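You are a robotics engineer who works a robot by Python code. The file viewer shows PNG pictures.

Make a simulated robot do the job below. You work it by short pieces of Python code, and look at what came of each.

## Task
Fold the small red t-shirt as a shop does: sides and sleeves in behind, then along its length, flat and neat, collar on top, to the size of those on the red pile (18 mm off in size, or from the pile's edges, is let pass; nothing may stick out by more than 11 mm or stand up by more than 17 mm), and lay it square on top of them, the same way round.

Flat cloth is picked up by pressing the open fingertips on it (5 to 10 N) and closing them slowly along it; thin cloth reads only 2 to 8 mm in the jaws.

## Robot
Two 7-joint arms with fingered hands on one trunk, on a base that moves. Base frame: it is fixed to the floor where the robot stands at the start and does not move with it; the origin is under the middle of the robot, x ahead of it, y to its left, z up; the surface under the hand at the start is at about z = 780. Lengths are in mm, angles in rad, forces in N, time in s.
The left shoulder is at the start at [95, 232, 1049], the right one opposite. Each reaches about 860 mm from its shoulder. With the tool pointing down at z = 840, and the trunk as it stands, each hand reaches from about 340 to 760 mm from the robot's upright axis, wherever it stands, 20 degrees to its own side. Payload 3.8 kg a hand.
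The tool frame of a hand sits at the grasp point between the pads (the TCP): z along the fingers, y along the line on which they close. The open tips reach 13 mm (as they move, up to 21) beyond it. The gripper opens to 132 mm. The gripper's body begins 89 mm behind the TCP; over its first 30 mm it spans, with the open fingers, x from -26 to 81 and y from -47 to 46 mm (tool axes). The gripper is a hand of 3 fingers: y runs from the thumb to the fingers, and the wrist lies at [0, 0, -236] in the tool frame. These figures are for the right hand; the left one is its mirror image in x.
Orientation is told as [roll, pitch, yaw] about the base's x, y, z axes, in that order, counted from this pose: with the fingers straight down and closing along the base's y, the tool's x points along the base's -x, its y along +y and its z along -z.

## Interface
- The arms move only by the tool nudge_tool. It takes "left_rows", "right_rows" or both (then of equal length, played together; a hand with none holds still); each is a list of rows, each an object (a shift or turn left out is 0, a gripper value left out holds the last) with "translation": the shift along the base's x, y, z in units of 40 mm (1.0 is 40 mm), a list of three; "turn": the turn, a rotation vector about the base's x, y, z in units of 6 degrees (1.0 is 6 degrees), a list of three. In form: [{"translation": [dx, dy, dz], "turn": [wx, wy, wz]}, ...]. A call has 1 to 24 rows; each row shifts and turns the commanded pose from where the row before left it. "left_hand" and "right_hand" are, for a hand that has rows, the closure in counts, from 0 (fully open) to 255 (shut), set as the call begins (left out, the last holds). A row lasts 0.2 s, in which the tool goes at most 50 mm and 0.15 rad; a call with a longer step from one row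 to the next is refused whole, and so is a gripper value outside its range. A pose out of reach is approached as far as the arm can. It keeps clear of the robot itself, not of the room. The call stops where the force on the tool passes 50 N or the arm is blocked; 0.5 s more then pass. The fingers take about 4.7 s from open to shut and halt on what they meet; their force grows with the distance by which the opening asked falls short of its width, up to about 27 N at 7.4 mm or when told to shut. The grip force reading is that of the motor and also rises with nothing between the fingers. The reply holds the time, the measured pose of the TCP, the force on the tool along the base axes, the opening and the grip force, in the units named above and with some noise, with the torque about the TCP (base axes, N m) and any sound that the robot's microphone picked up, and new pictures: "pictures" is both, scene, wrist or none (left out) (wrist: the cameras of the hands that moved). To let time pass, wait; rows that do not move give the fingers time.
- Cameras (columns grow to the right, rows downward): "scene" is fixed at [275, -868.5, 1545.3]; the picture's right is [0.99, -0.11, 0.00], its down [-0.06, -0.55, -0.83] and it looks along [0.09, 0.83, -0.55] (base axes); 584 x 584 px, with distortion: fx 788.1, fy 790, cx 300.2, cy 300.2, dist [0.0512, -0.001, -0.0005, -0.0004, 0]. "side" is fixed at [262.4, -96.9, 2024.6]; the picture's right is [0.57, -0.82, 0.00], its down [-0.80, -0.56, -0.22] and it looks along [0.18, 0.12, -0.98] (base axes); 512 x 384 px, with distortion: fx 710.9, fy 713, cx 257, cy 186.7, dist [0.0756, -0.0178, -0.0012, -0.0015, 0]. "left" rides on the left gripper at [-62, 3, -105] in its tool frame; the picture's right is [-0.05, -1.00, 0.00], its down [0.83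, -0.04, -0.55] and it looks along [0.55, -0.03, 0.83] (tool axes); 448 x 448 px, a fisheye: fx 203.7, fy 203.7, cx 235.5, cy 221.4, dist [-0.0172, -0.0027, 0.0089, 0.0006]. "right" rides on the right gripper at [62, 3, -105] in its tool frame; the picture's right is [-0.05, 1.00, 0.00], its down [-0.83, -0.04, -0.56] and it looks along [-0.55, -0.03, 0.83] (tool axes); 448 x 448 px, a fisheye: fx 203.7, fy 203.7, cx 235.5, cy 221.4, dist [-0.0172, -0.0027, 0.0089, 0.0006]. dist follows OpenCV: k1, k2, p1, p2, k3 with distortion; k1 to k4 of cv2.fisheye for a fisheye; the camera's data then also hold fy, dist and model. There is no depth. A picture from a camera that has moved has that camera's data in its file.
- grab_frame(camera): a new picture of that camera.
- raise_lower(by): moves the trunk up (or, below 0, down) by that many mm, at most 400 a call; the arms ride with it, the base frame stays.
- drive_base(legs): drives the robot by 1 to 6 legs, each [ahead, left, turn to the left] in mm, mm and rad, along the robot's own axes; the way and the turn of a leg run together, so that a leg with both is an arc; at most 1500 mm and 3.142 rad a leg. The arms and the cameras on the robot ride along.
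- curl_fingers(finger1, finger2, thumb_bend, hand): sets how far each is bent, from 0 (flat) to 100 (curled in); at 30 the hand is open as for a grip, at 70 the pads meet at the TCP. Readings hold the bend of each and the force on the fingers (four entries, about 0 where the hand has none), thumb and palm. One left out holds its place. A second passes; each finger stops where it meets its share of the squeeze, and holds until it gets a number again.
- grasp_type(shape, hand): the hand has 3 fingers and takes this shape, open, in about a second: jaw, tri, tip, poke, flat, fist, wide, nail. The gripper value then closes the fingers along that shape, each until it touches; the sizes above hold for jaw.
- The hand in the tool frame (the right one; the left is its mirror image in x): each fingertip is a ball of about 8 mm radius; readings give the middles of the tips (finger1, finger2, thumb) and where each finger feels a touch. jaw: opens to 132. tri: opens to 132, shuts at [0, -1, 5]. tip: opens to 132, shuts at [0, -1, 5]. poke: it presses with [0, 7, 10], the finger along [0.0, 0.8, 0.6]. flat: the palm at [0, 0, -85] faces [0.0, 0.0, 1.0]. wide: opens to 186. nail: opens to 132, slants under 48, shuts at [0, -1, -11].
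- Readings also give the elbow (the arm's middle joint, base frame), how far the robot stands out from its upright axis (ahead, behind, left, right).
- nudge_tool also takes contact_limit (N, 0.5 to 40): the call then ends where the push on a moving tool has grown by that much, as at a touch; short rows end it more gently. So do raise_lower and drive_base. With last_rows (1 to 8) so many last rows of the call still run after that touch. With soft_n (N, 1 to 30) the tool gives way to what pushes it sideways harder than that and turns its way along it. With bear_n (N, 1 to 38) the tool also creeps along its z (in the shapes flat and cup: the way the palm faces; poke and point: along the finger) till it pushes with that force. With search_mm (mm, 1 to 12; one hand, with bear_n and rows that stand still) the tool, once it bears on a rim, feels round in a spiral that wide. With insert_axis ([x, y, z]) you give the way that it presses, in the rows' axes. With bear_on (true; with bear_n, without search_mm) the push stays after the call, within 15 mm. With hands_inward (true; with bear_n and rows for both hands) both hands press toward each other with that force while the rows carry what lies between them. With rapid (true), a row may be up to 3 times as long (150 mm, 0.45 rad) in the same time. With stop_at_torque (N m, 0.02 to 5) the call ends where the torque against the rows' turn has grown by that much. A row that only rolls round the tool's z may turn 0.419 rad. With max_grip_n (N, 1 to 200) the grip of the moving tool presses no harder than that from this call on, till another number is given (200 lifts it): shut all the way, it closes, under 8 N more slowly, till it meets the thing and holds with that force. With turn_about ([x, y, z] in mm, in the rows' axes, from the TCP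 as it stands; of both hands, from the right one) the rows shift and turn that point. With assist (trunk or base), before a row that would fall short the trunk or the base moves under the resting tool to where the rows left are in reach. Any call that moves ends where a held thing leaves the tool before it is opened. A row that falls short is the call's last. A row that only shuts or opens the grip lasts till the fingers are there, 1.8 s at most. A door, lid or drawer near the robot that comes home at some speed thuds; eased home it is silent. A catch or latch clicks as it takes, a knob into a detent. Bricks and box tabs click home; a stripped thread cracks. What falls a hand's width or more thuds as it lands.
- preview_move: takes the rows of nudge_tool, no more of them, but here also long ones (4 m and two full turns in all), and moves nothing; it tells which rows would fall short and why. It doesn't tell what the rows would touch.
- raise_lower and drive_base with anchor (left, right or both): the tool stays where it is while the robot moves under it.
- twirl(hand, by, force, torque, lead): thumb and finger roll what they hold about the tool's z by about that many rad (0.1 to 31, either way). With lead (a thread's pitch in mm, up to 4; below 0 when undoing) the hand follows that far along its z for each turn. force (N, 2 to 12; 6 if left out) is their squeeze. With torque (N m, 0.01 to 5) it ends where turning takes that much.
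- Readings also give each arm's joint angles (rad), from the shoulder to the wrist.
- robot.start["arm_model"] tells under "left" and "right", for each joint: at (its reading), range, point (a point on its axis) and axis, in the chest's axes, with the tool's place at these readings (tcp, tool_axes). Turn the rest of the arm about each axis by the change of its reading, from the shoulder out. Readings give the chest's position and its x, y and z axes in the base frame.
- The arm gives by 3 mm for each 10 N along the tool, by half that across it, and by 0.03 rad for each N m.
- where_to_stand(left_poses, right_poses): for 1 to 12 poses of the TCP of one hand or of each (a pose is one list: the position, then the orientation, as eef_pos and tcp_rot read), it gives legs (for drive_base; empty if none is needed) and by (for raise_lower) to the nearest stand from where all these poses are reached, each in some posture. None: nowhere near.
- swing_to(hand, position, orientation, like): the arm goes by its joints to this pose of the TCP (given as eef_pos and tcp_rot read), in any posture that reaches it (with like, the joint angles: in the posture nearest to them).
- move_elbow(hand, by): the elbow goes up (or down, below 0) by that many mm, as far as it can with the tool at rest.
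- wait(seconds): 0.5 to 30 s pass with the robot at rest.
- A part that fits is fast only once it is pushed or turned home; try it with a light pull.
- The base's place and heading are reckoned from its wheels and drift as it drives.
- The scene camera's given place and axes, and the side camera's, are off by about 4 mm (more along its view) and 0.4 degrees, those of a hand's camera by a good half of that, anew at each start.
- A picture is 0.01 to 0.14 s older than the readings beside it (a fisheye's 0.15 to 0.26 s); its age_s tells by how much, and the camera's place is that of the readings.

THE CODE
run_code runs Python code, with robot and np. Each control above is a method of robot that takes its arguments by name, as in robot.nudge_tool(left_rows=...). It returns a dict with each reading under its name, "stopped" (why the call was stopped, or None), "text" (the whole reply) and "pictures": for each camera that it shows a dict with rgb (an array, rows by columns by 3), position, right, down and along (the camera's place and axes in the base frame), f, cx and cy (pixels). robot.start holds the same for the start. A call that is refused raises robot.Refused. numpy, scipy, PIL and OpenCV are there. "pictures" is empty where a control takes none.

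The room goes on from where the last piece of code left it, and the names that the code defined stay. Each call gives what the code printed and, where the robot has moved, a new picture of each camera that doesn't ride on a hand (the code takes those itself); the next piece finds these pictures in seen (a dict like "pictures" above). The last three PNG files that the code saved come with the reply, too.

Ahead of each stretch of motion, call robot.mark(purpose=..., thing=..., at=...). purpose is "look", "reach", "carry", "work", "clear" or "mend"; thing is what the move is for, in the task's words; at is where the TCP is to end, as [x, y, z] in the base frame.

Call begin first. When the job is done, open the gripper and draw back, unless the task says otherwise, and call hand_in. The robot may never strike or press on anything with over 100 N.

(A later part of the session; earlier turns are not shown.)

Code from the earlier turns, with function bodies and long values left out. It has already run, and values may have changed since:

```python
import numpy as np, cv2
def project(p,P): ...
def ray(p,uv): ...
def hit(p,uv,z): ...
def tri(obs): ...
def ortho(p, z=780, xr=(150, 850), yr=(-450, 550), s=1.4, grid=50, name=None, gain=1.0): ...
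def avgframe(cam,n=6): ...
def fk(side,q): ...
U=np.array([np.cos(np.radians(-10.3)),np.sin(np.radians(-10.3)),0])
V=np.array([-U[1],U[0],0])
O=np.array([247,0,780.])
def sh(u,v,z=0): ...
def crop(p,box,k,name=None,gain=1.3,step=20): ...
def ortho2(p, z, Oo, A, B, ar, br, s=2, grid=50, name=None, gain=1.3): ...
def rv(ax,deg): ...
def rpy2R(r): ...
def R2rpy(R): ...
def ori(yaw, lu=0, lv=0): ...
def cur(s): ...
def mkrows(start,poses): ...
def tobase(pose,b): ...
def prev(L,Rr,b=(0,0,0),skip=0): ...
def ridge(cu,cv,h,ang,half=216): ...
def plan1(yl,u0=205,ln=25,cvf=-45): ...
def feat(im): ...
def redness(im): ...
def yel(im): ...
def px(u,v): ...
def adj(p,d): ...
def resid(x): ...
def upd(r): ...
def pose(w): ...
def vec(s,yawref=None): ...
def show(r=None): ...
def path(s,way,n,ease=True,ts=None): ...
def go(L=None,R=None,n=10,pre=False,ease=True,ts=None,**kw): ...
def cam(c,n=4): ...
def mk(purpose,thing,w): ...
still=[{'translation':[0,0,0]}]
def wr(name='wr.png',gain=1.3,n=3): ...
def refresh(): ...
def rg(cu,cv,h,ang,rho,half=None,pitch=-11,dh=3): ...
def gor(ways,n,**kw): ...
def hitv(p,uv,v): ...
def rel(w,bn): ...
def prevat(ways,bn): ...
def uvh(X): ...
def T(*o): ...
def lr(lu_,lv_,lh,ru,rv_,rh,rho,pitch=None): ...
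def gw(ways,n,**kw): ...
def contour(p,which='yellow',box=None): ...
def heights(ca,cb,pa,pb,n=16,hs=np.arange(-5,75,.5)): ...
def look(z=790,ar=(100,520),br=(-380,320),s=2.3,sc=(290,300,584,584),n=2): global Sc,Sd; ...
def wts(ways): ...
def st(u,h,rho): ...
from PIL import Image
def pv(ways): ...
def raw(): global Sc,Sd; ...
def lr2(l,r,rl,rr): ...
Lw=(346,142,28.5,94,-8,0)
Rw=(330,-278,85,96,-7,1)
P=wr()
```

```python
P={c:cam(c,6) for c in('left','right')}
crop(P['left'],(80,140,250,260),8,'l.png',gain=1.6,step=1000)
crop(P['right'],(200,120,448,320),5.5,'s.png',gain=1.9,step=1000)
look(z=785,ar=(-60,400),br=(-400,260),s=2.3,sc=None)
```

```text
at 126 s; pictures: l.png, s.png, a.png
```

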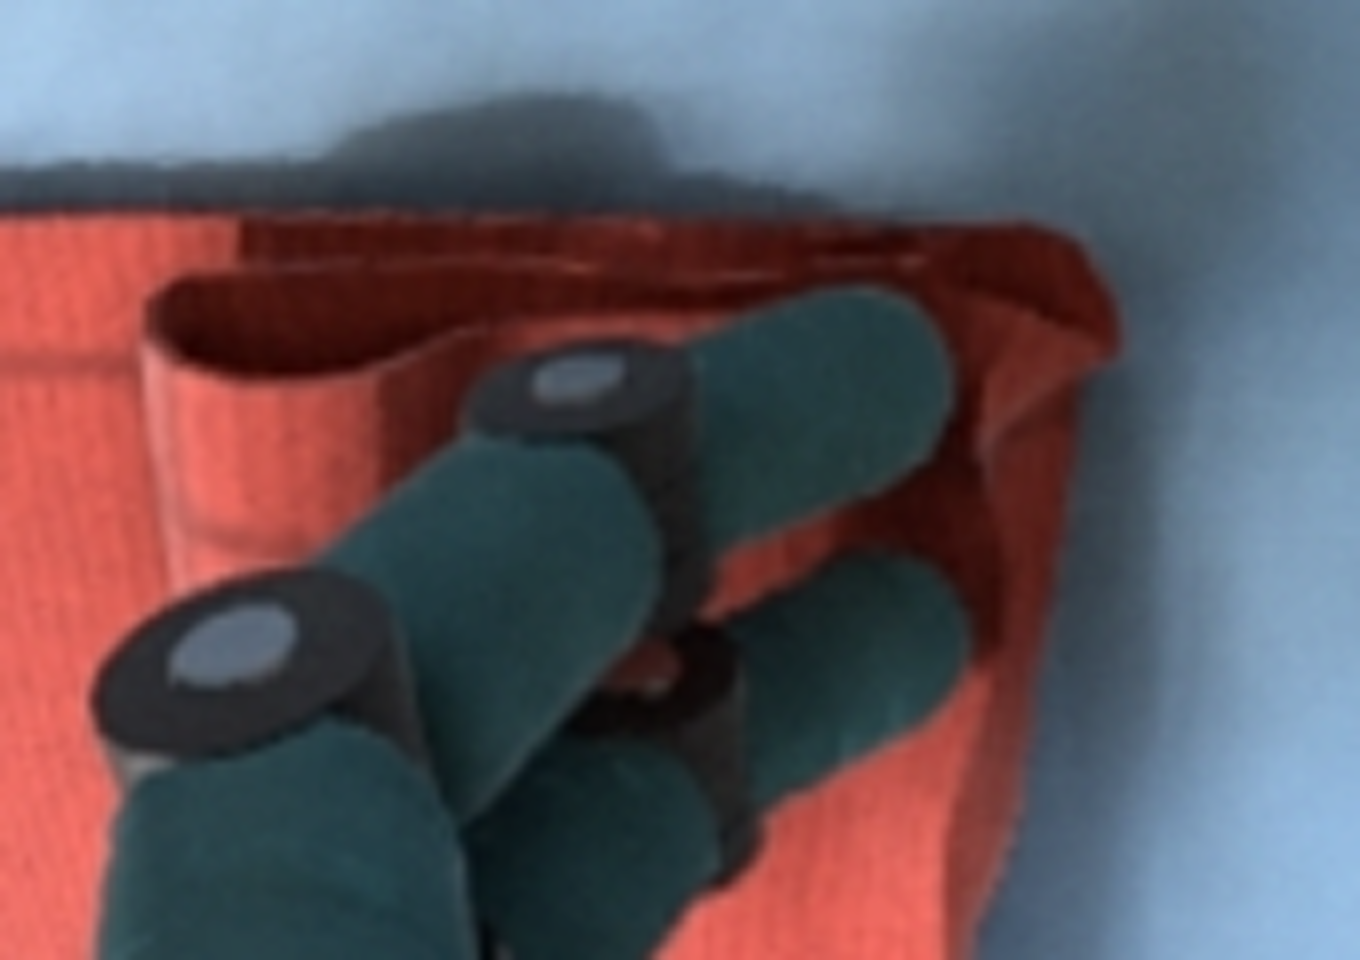

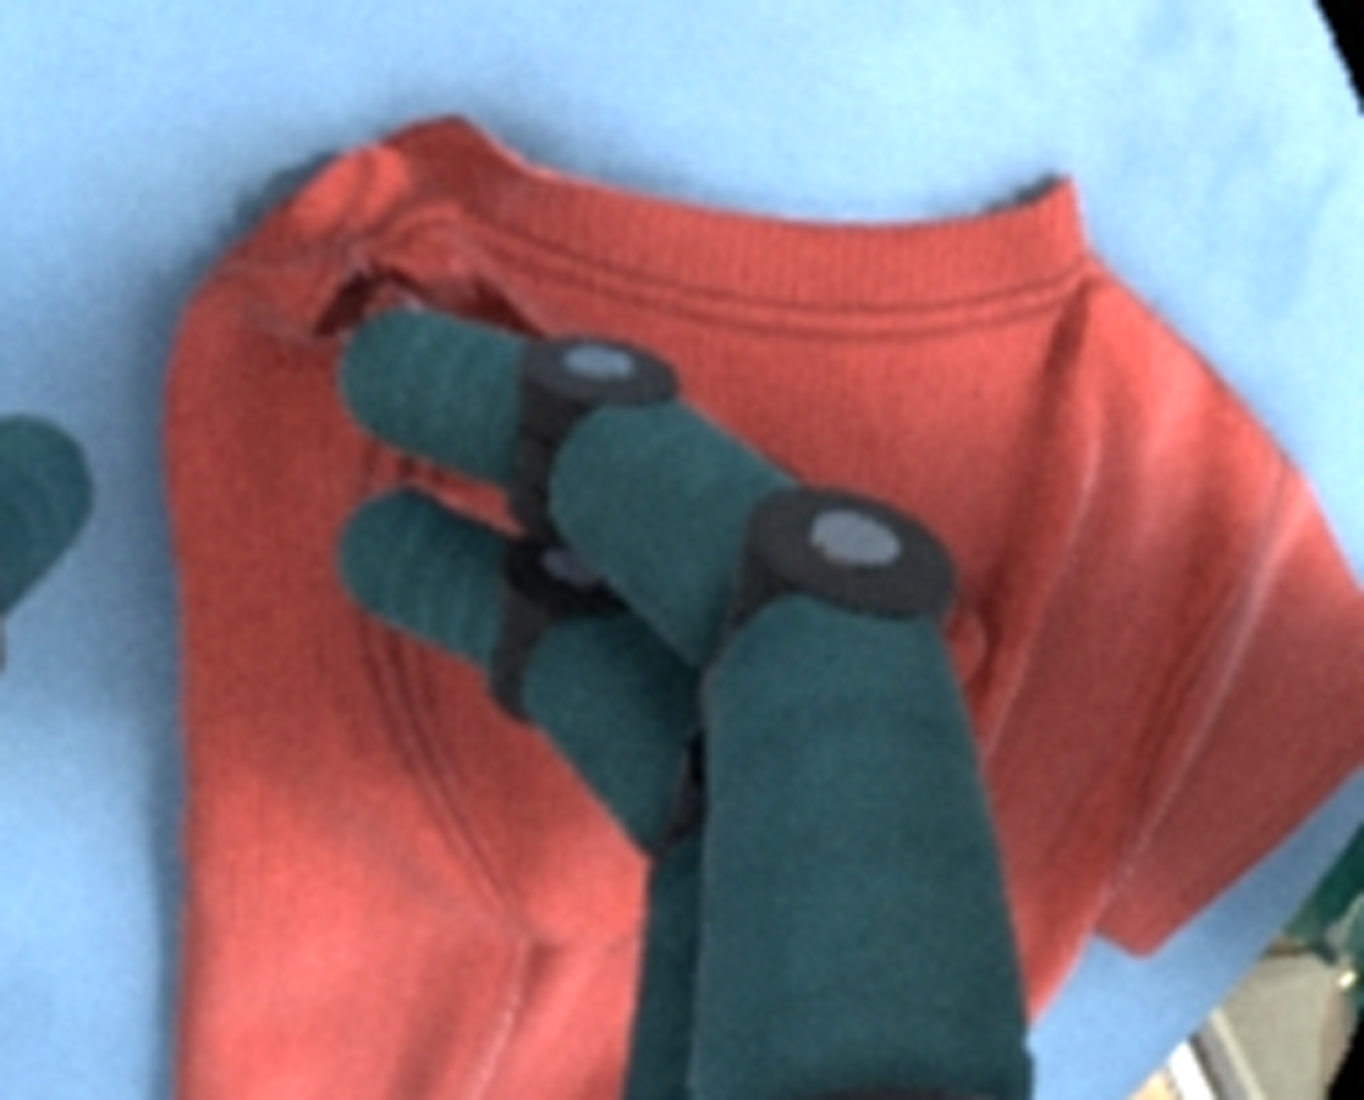

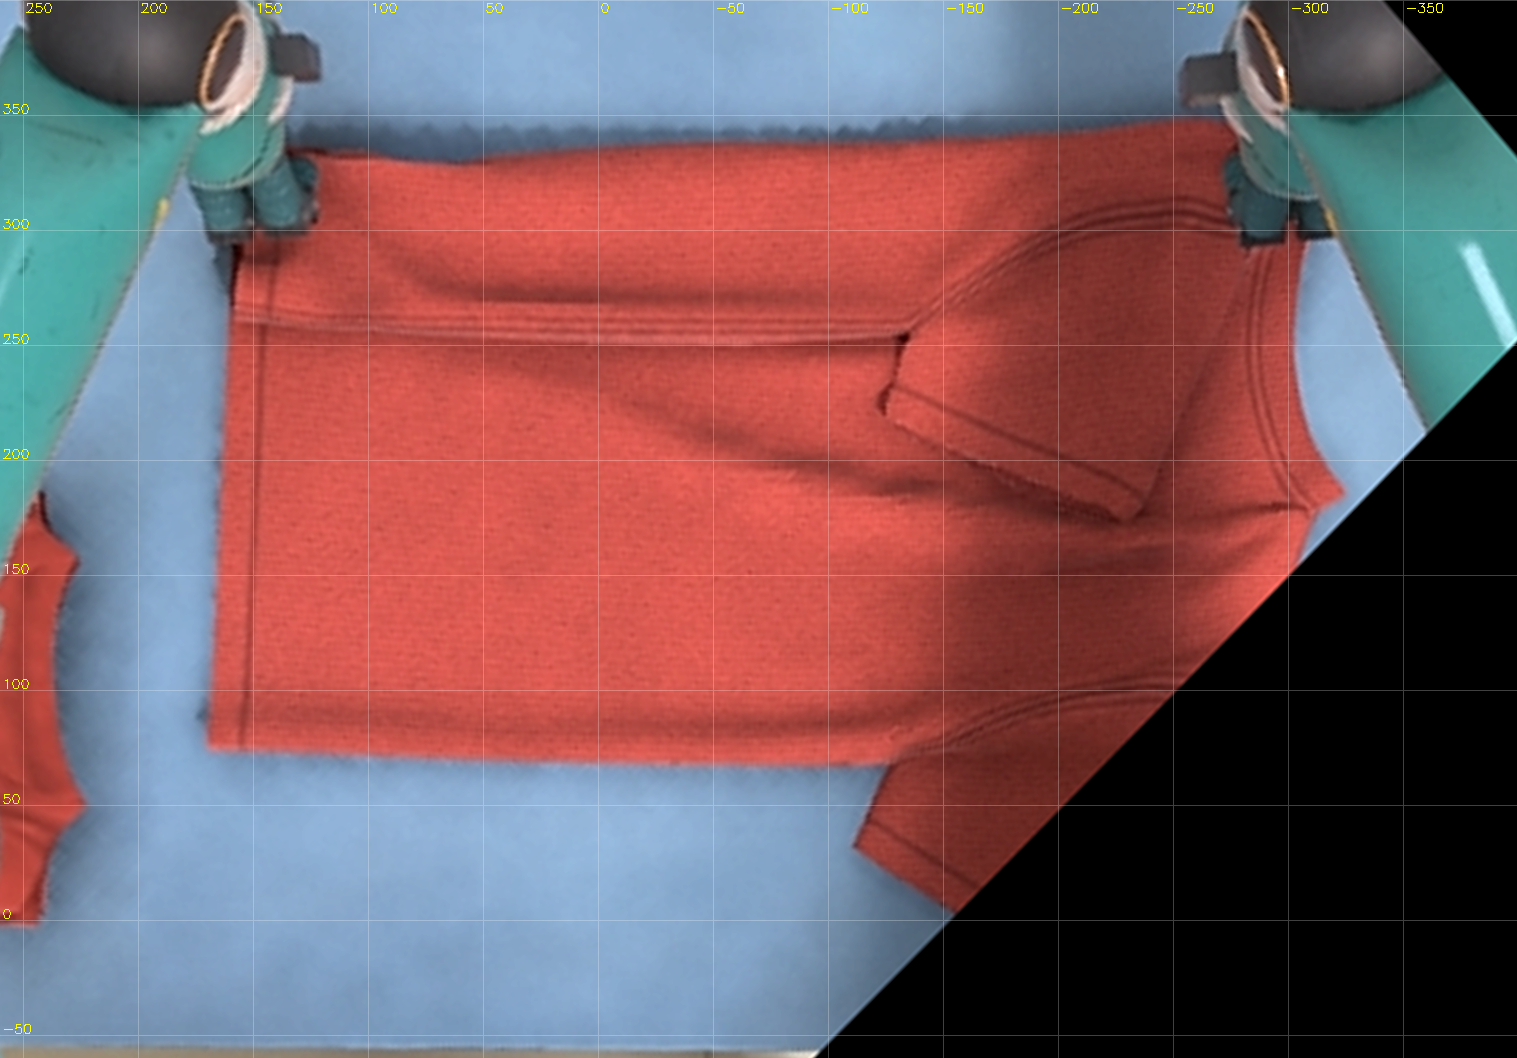

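```python
Sc=cam('scene',4)
ortho2(Sc,784,O,U,V,(-70,200),(-330,0),s=3.5,name='s.png',gain=1.7)
```

```text
at 126 s; pictures: s.png
```

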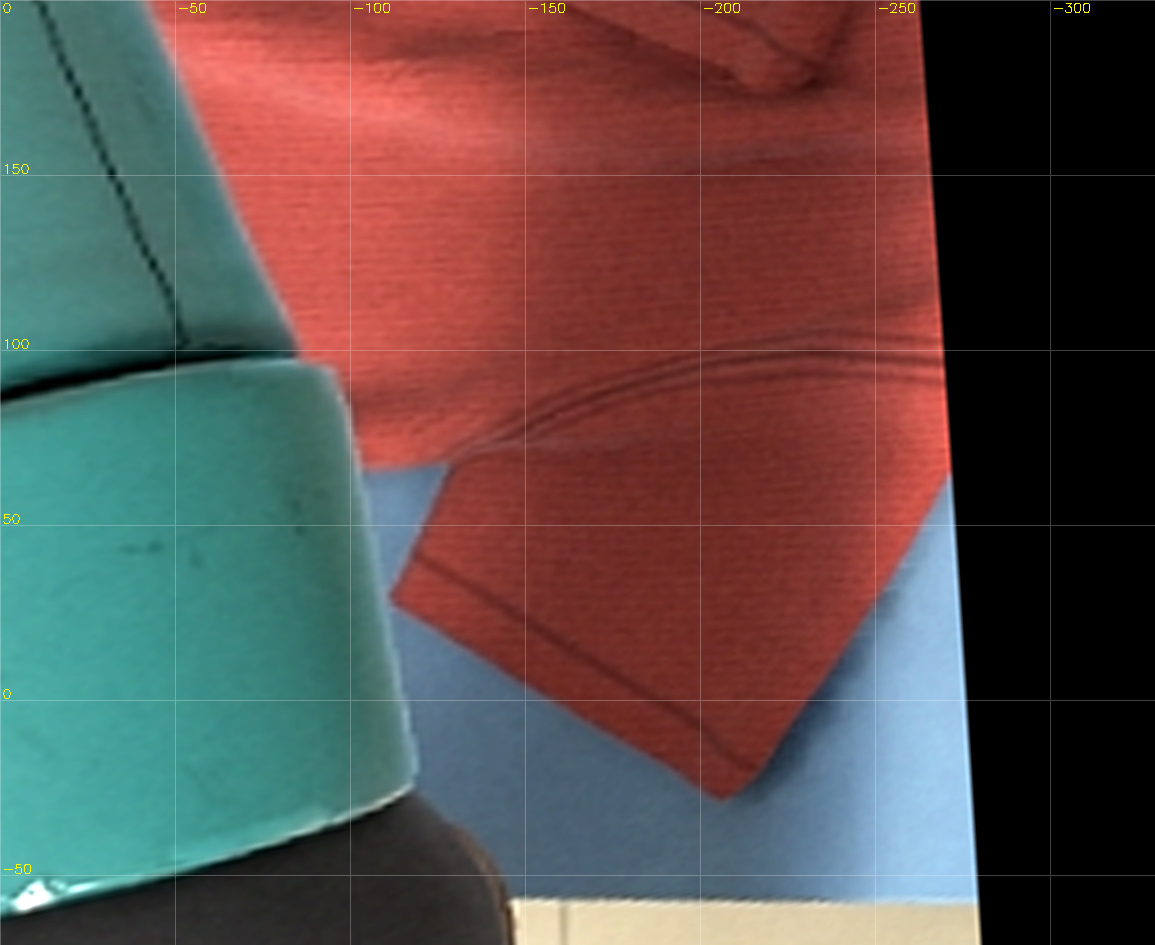

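```python
Lw=(90,146,48,90,0,0);Rw=(14,-201,52,90,0,0)
mk('reach','small red t-shirt: near hem corner and sleeve tip',Rw)
r=go([(335,143,62,93,-7,0),(215,145,80,91,-3,0),Lw],[(300,-272,92,95,-6,1),(150,-230,90,92,-3,0),Rw],14,ts=[0.2,0.6,1],left_hand=194,right_hand=181)
look(z=786,ar=(-60,400),br=(-400,260),s=2.3,sc=(150,300,500,584));P=wr()
```

```text
t 129.0 stopped None []
left [ 89.9 145.1  47.5  89.8  -0.5   0. ] F(u,v,z) [0.2 0.  0.5] w 31.1 g 0.1 ff [0.0, 0.1, 0.1, 0.0, 0.1, 0.1] tips [[-11.7, 24.1, 5.7], [12.5, 23.8, 4.9], [0.4, -25.4, 3.7]]
right [  13.3 -201.6   51.5   90.2    0.3   -0.4] F(u,v,z) [0.5 0.5 0.2] w 37.1 g 0.1 ff [0.0, 0.0, 0.0, 0.1, 0.0, 0.0] tips [[11.9, 27.5, 5.8], [-12.1, 26.1, 5.5], [0.0, -27.2, 4.6]]
at 129 s; pictures: scene, side, a.png, s.png, wr.png
```

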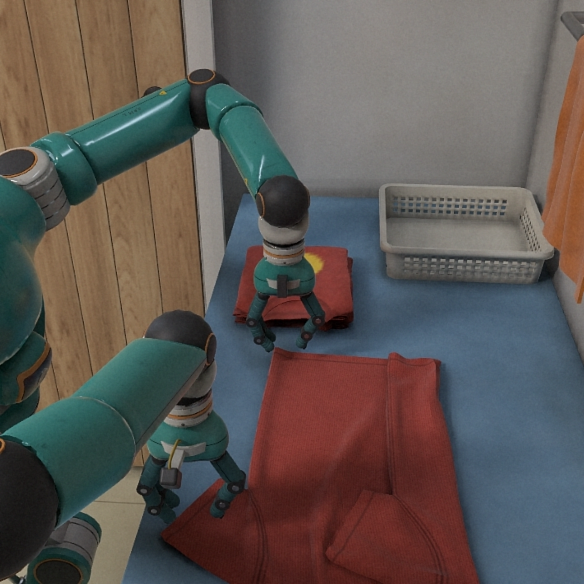

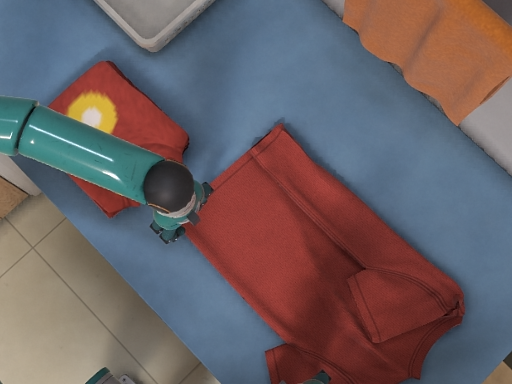

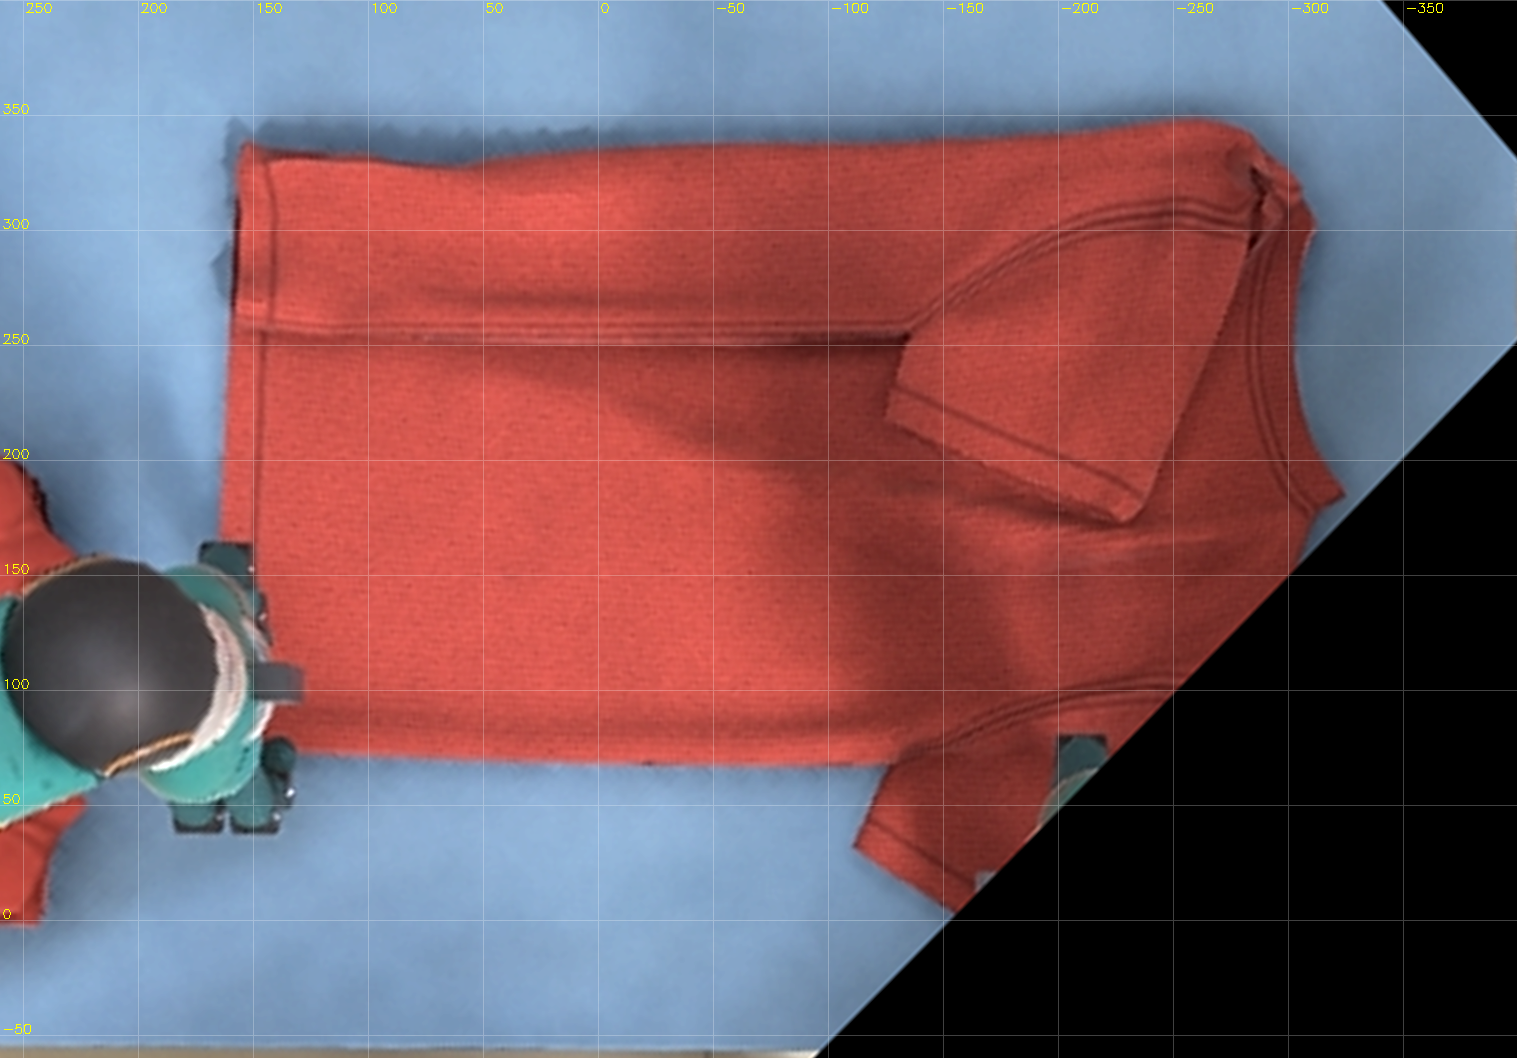

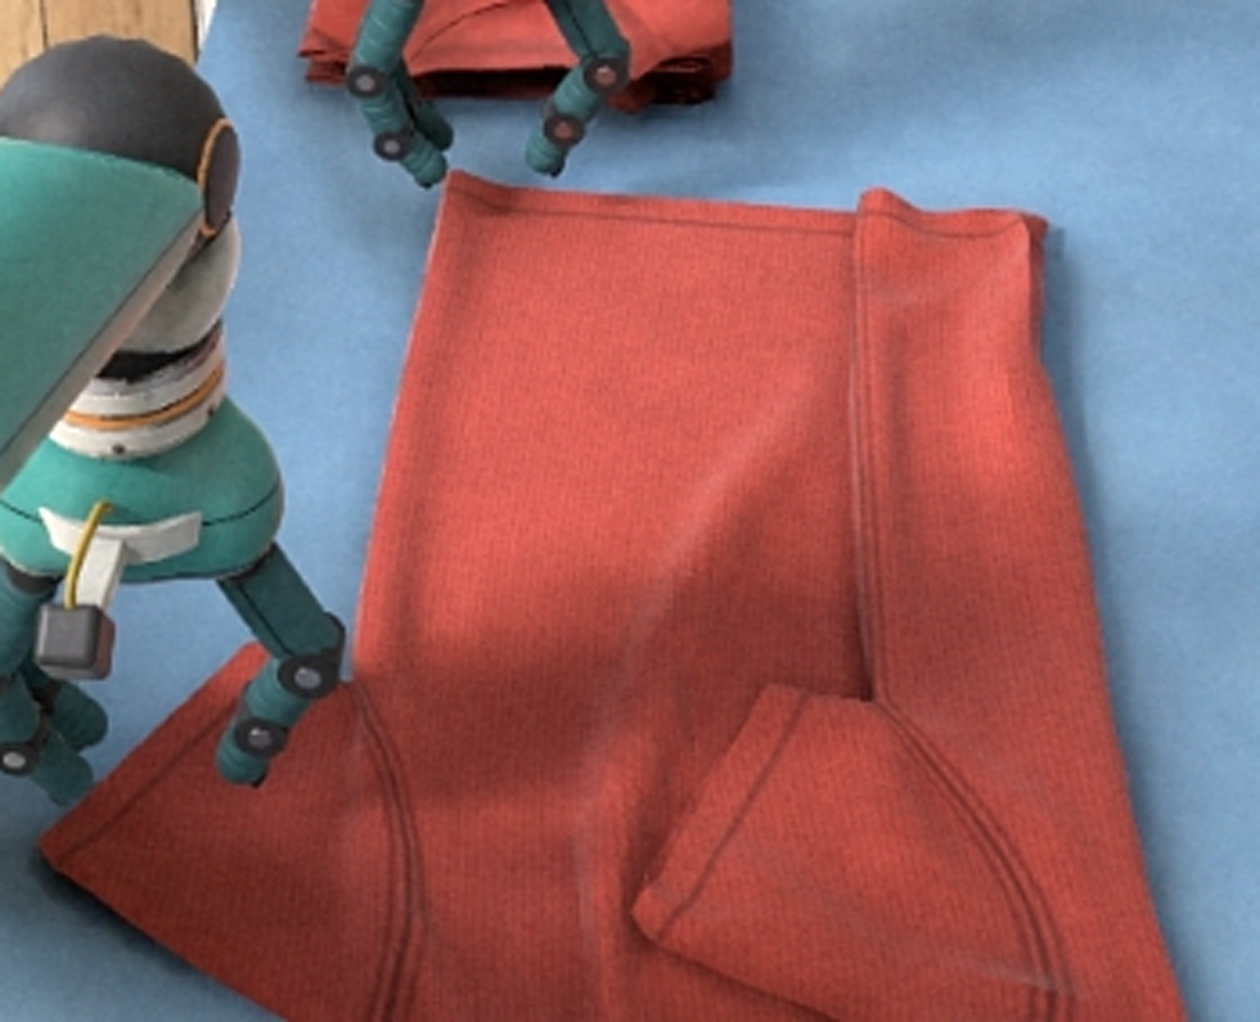

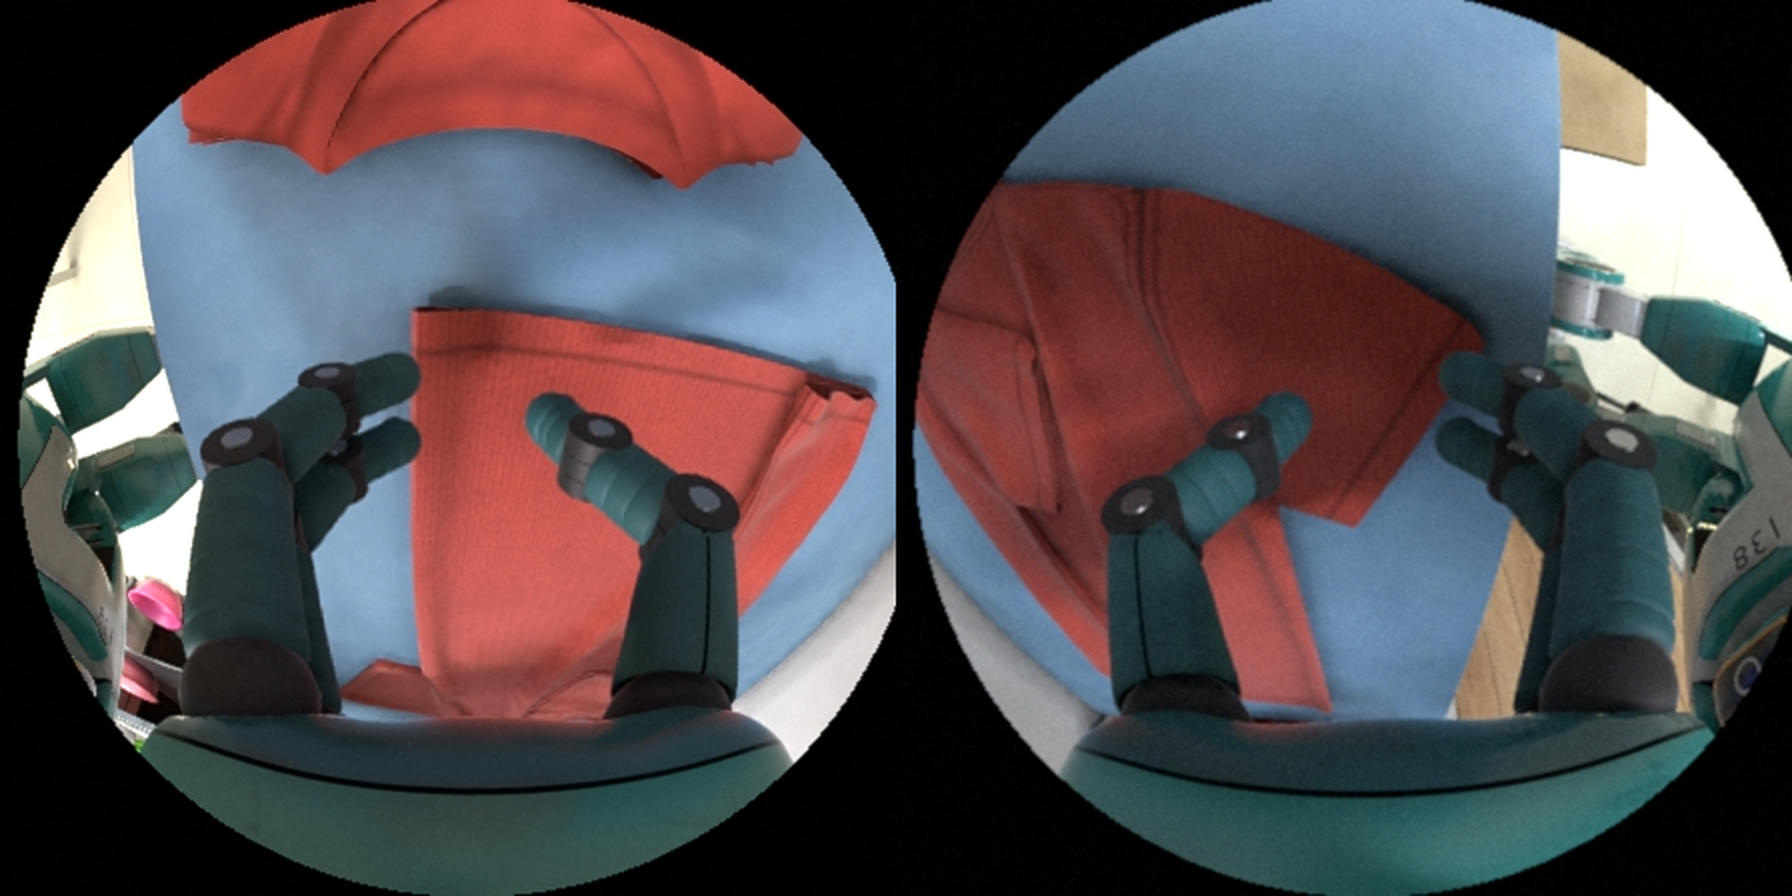

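```python
P={c:cam(c,4) for c in('left','right')}
ortho2(P['left'],786,O,U,V,(20,220),(60,230),s=5,name='a.png',gain=1.4)
ortho2(P['right'],785,O,U,V,(-60,260),(-350,-80),s=3.5,name='s.png',gain=1.9)
```

```text
at 129 s; pictures: a.png, s.png
```

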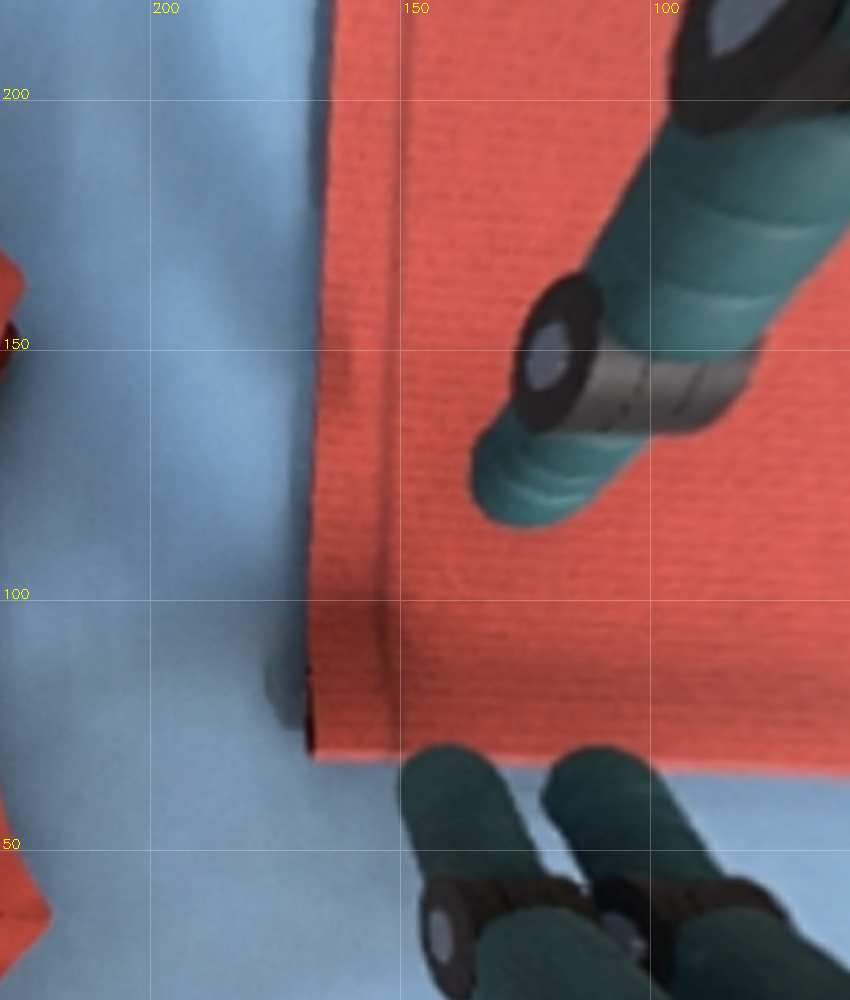

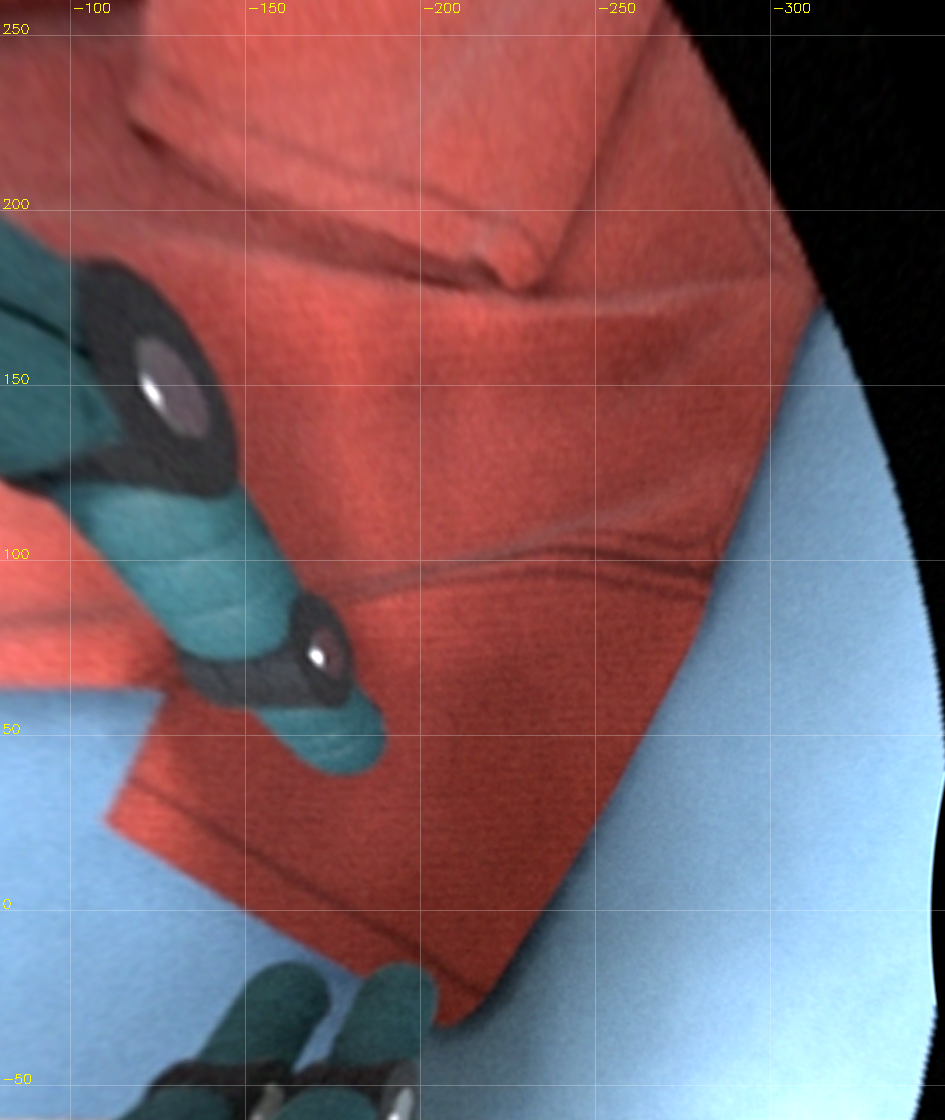

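```python
Lw=(85,146,19,90,0,0);Rw=(11,-201,20.5,90,0,0)
mk('reach','small red t-shirt: pinch near hem corner and sleeve tip',Rw)
r=go([Lw],[Rw],5)
r=upd(robot.nudge_tool(left_rows=still*3,right_rows=still*3,bear_n=6));show(r)
def shiftrows(d,n,tail=0): return [{'translation':[float(x) for x in np.array(d)/n/40]}]*n+still*tail
r=upd(robot.nudge_tool(left_rows=shiftrows(U*13,6,3),right_rows=shiftrows(U*16,7,2),left_hand=255,right_hand=255,bear_n=6,max_grip_n=14));show(r)
P=wr()
```

```text
t 130.5 stopped None []
left [ 85.3 146.3  18.8  89.8   0.1   0.1] F(u,v,z) [ 0.  -0.1  0.4] w 31.1 g 0.0 ff [0.1, 0.0, 0.0, 0.0, 0.0, 0.1] tips [[-11.7, 24.1, 5.7], [12.5, 23.8, 4.9], [0.4, -25.4, 3.7]]
right [  12.2 -200.2   20.5   89.9    0.1    0.2] F(u,v,z) [0.2 0.3 0.3] w 37.1 g 0.0 ff [0.0, 0.0, 0.0, 0.1, 0.0, 0.1] tips [[11.9, 27.5, 5.8], [-11.5, 27.0, 5.6], [0.0, -27.2, 4.6]]
t 131.2 stopped None []
left [ 85.8 146.   16.9  89.9  -0.2   0.1] F(u,v,z) [0.5 0.9 4.9] w 31.5 g 0.1 ff [0.1, 0.0, 0.0, 0.1, 0.1, 0.0] tips [[-11.7, 24.1, 5.7], [12.5, 23.8, 4.9], [0.1, -23.5, 4.1]]
right [  11.8 -200.    18.5   89.9    0.     0.1] F(u,v,z) [-0.3 -1.   8.5] w 37.8 g 0.0 ff [0.1, 0.0, 0.1, 0.0, 0.1, 0.1] tips [[12.2, 27.6, 4.4], [-11.5, 27.0, 5.6], [0.0, -27.2, 4.6]]
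t 133.5 stopped None []
left [ 99.1 145.8  17.5  89.8  -0.2   0. ] F(u,v,z) [0.6 0.6 6. ] w 0.0 g 14.4 ff [0.1, 0.0, 0.1, 0.0, 0.1, 0.1] tips [[-12.9, 5.3, 6.6], [11.5, 5.0, 5.7], [-0.2, -8.7, 4.2]]
right [  27.  -200.4   19.4   89.9    0.     0.1] F(u,v,z) [-1.3  0.6  7.7] w 0.0 g 6.9 ff [0.1, 0.0, 0.0, 0.1, 0.0, 0.0] tips [[11.7, 4.8, 6.7], [-12.4, 5.4, 6.2], [-0.3, -9.7, 5.0]]
at 134 s; pictures: scene, side, wr.png
```

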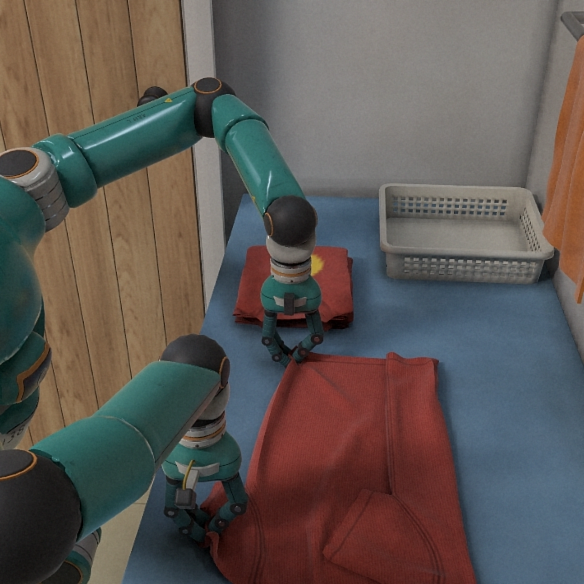

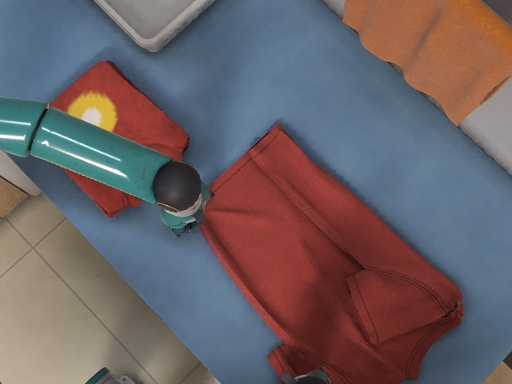

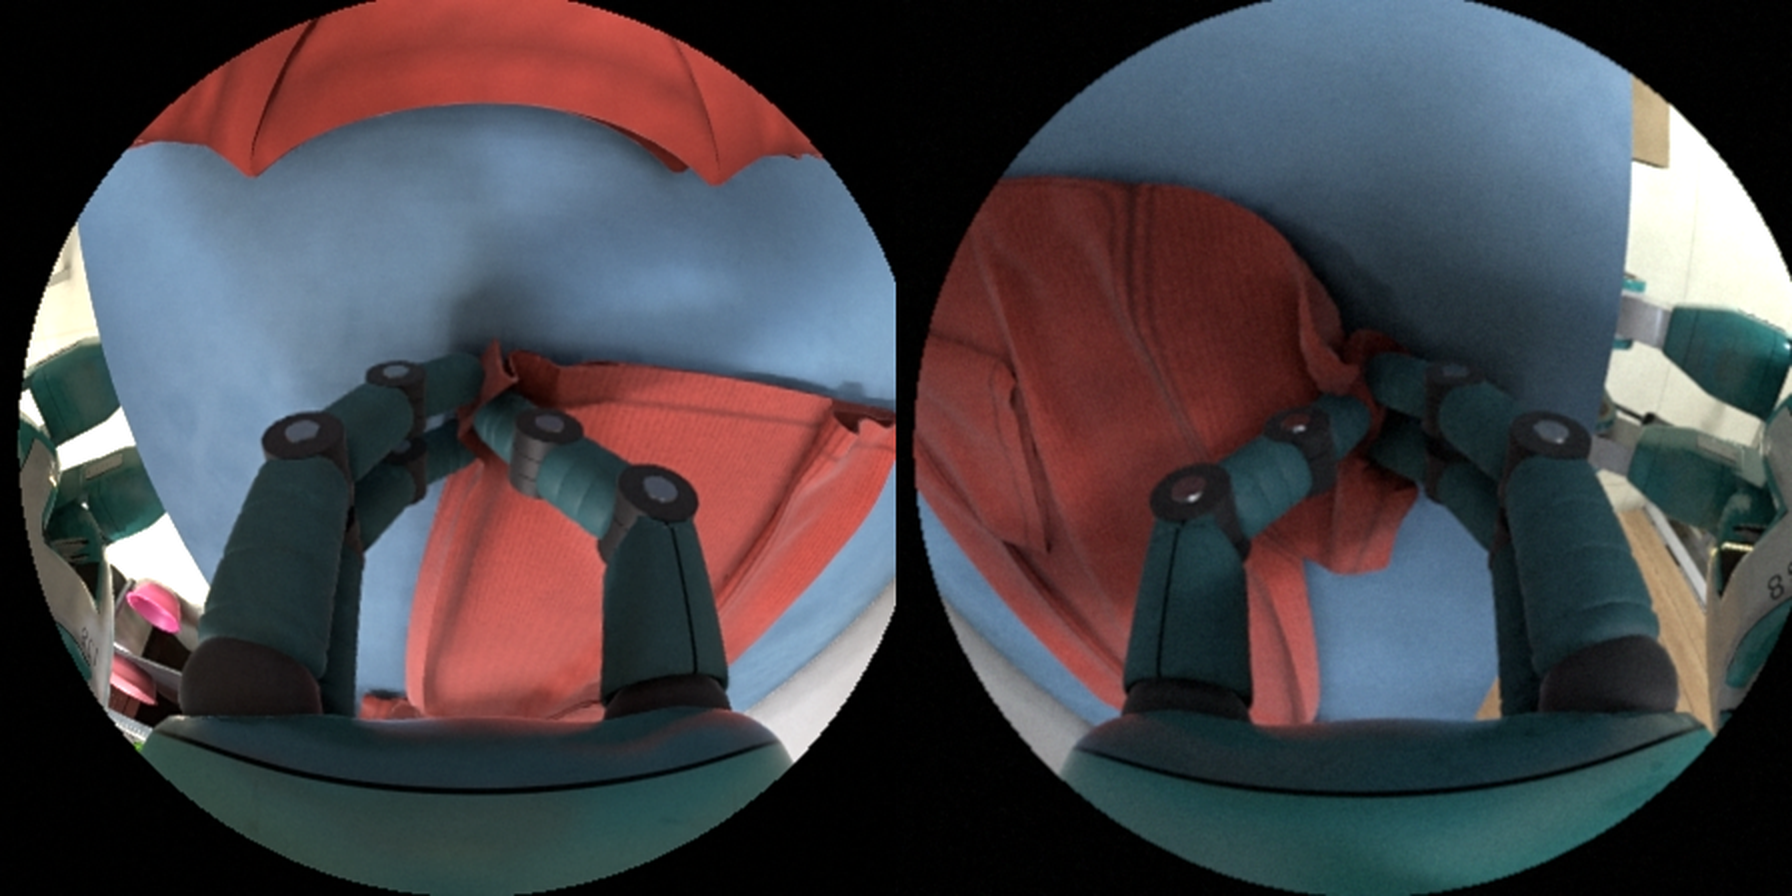

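```python
P={c:cam(c,6) for c in('left','right')}
a=np.clip(P['left']['rgb'][150:270,180:320]*1.6,0,255).astype(np.uint8);b=np.clip(P['right']['rgb'][150:270,160:300]*2.2,0,255).astype(np.uint8)
Image.fromarray(np.hstack([a,b])).resize((1680,720),Image.BICUBIC).save('l.png')
look(z=786,ar=(-60,400),br=(-400,260),s=2.3,sc=(150,300,500,584))
```

```text
at 134 s; pictures: l.png, a.png, s.png
```

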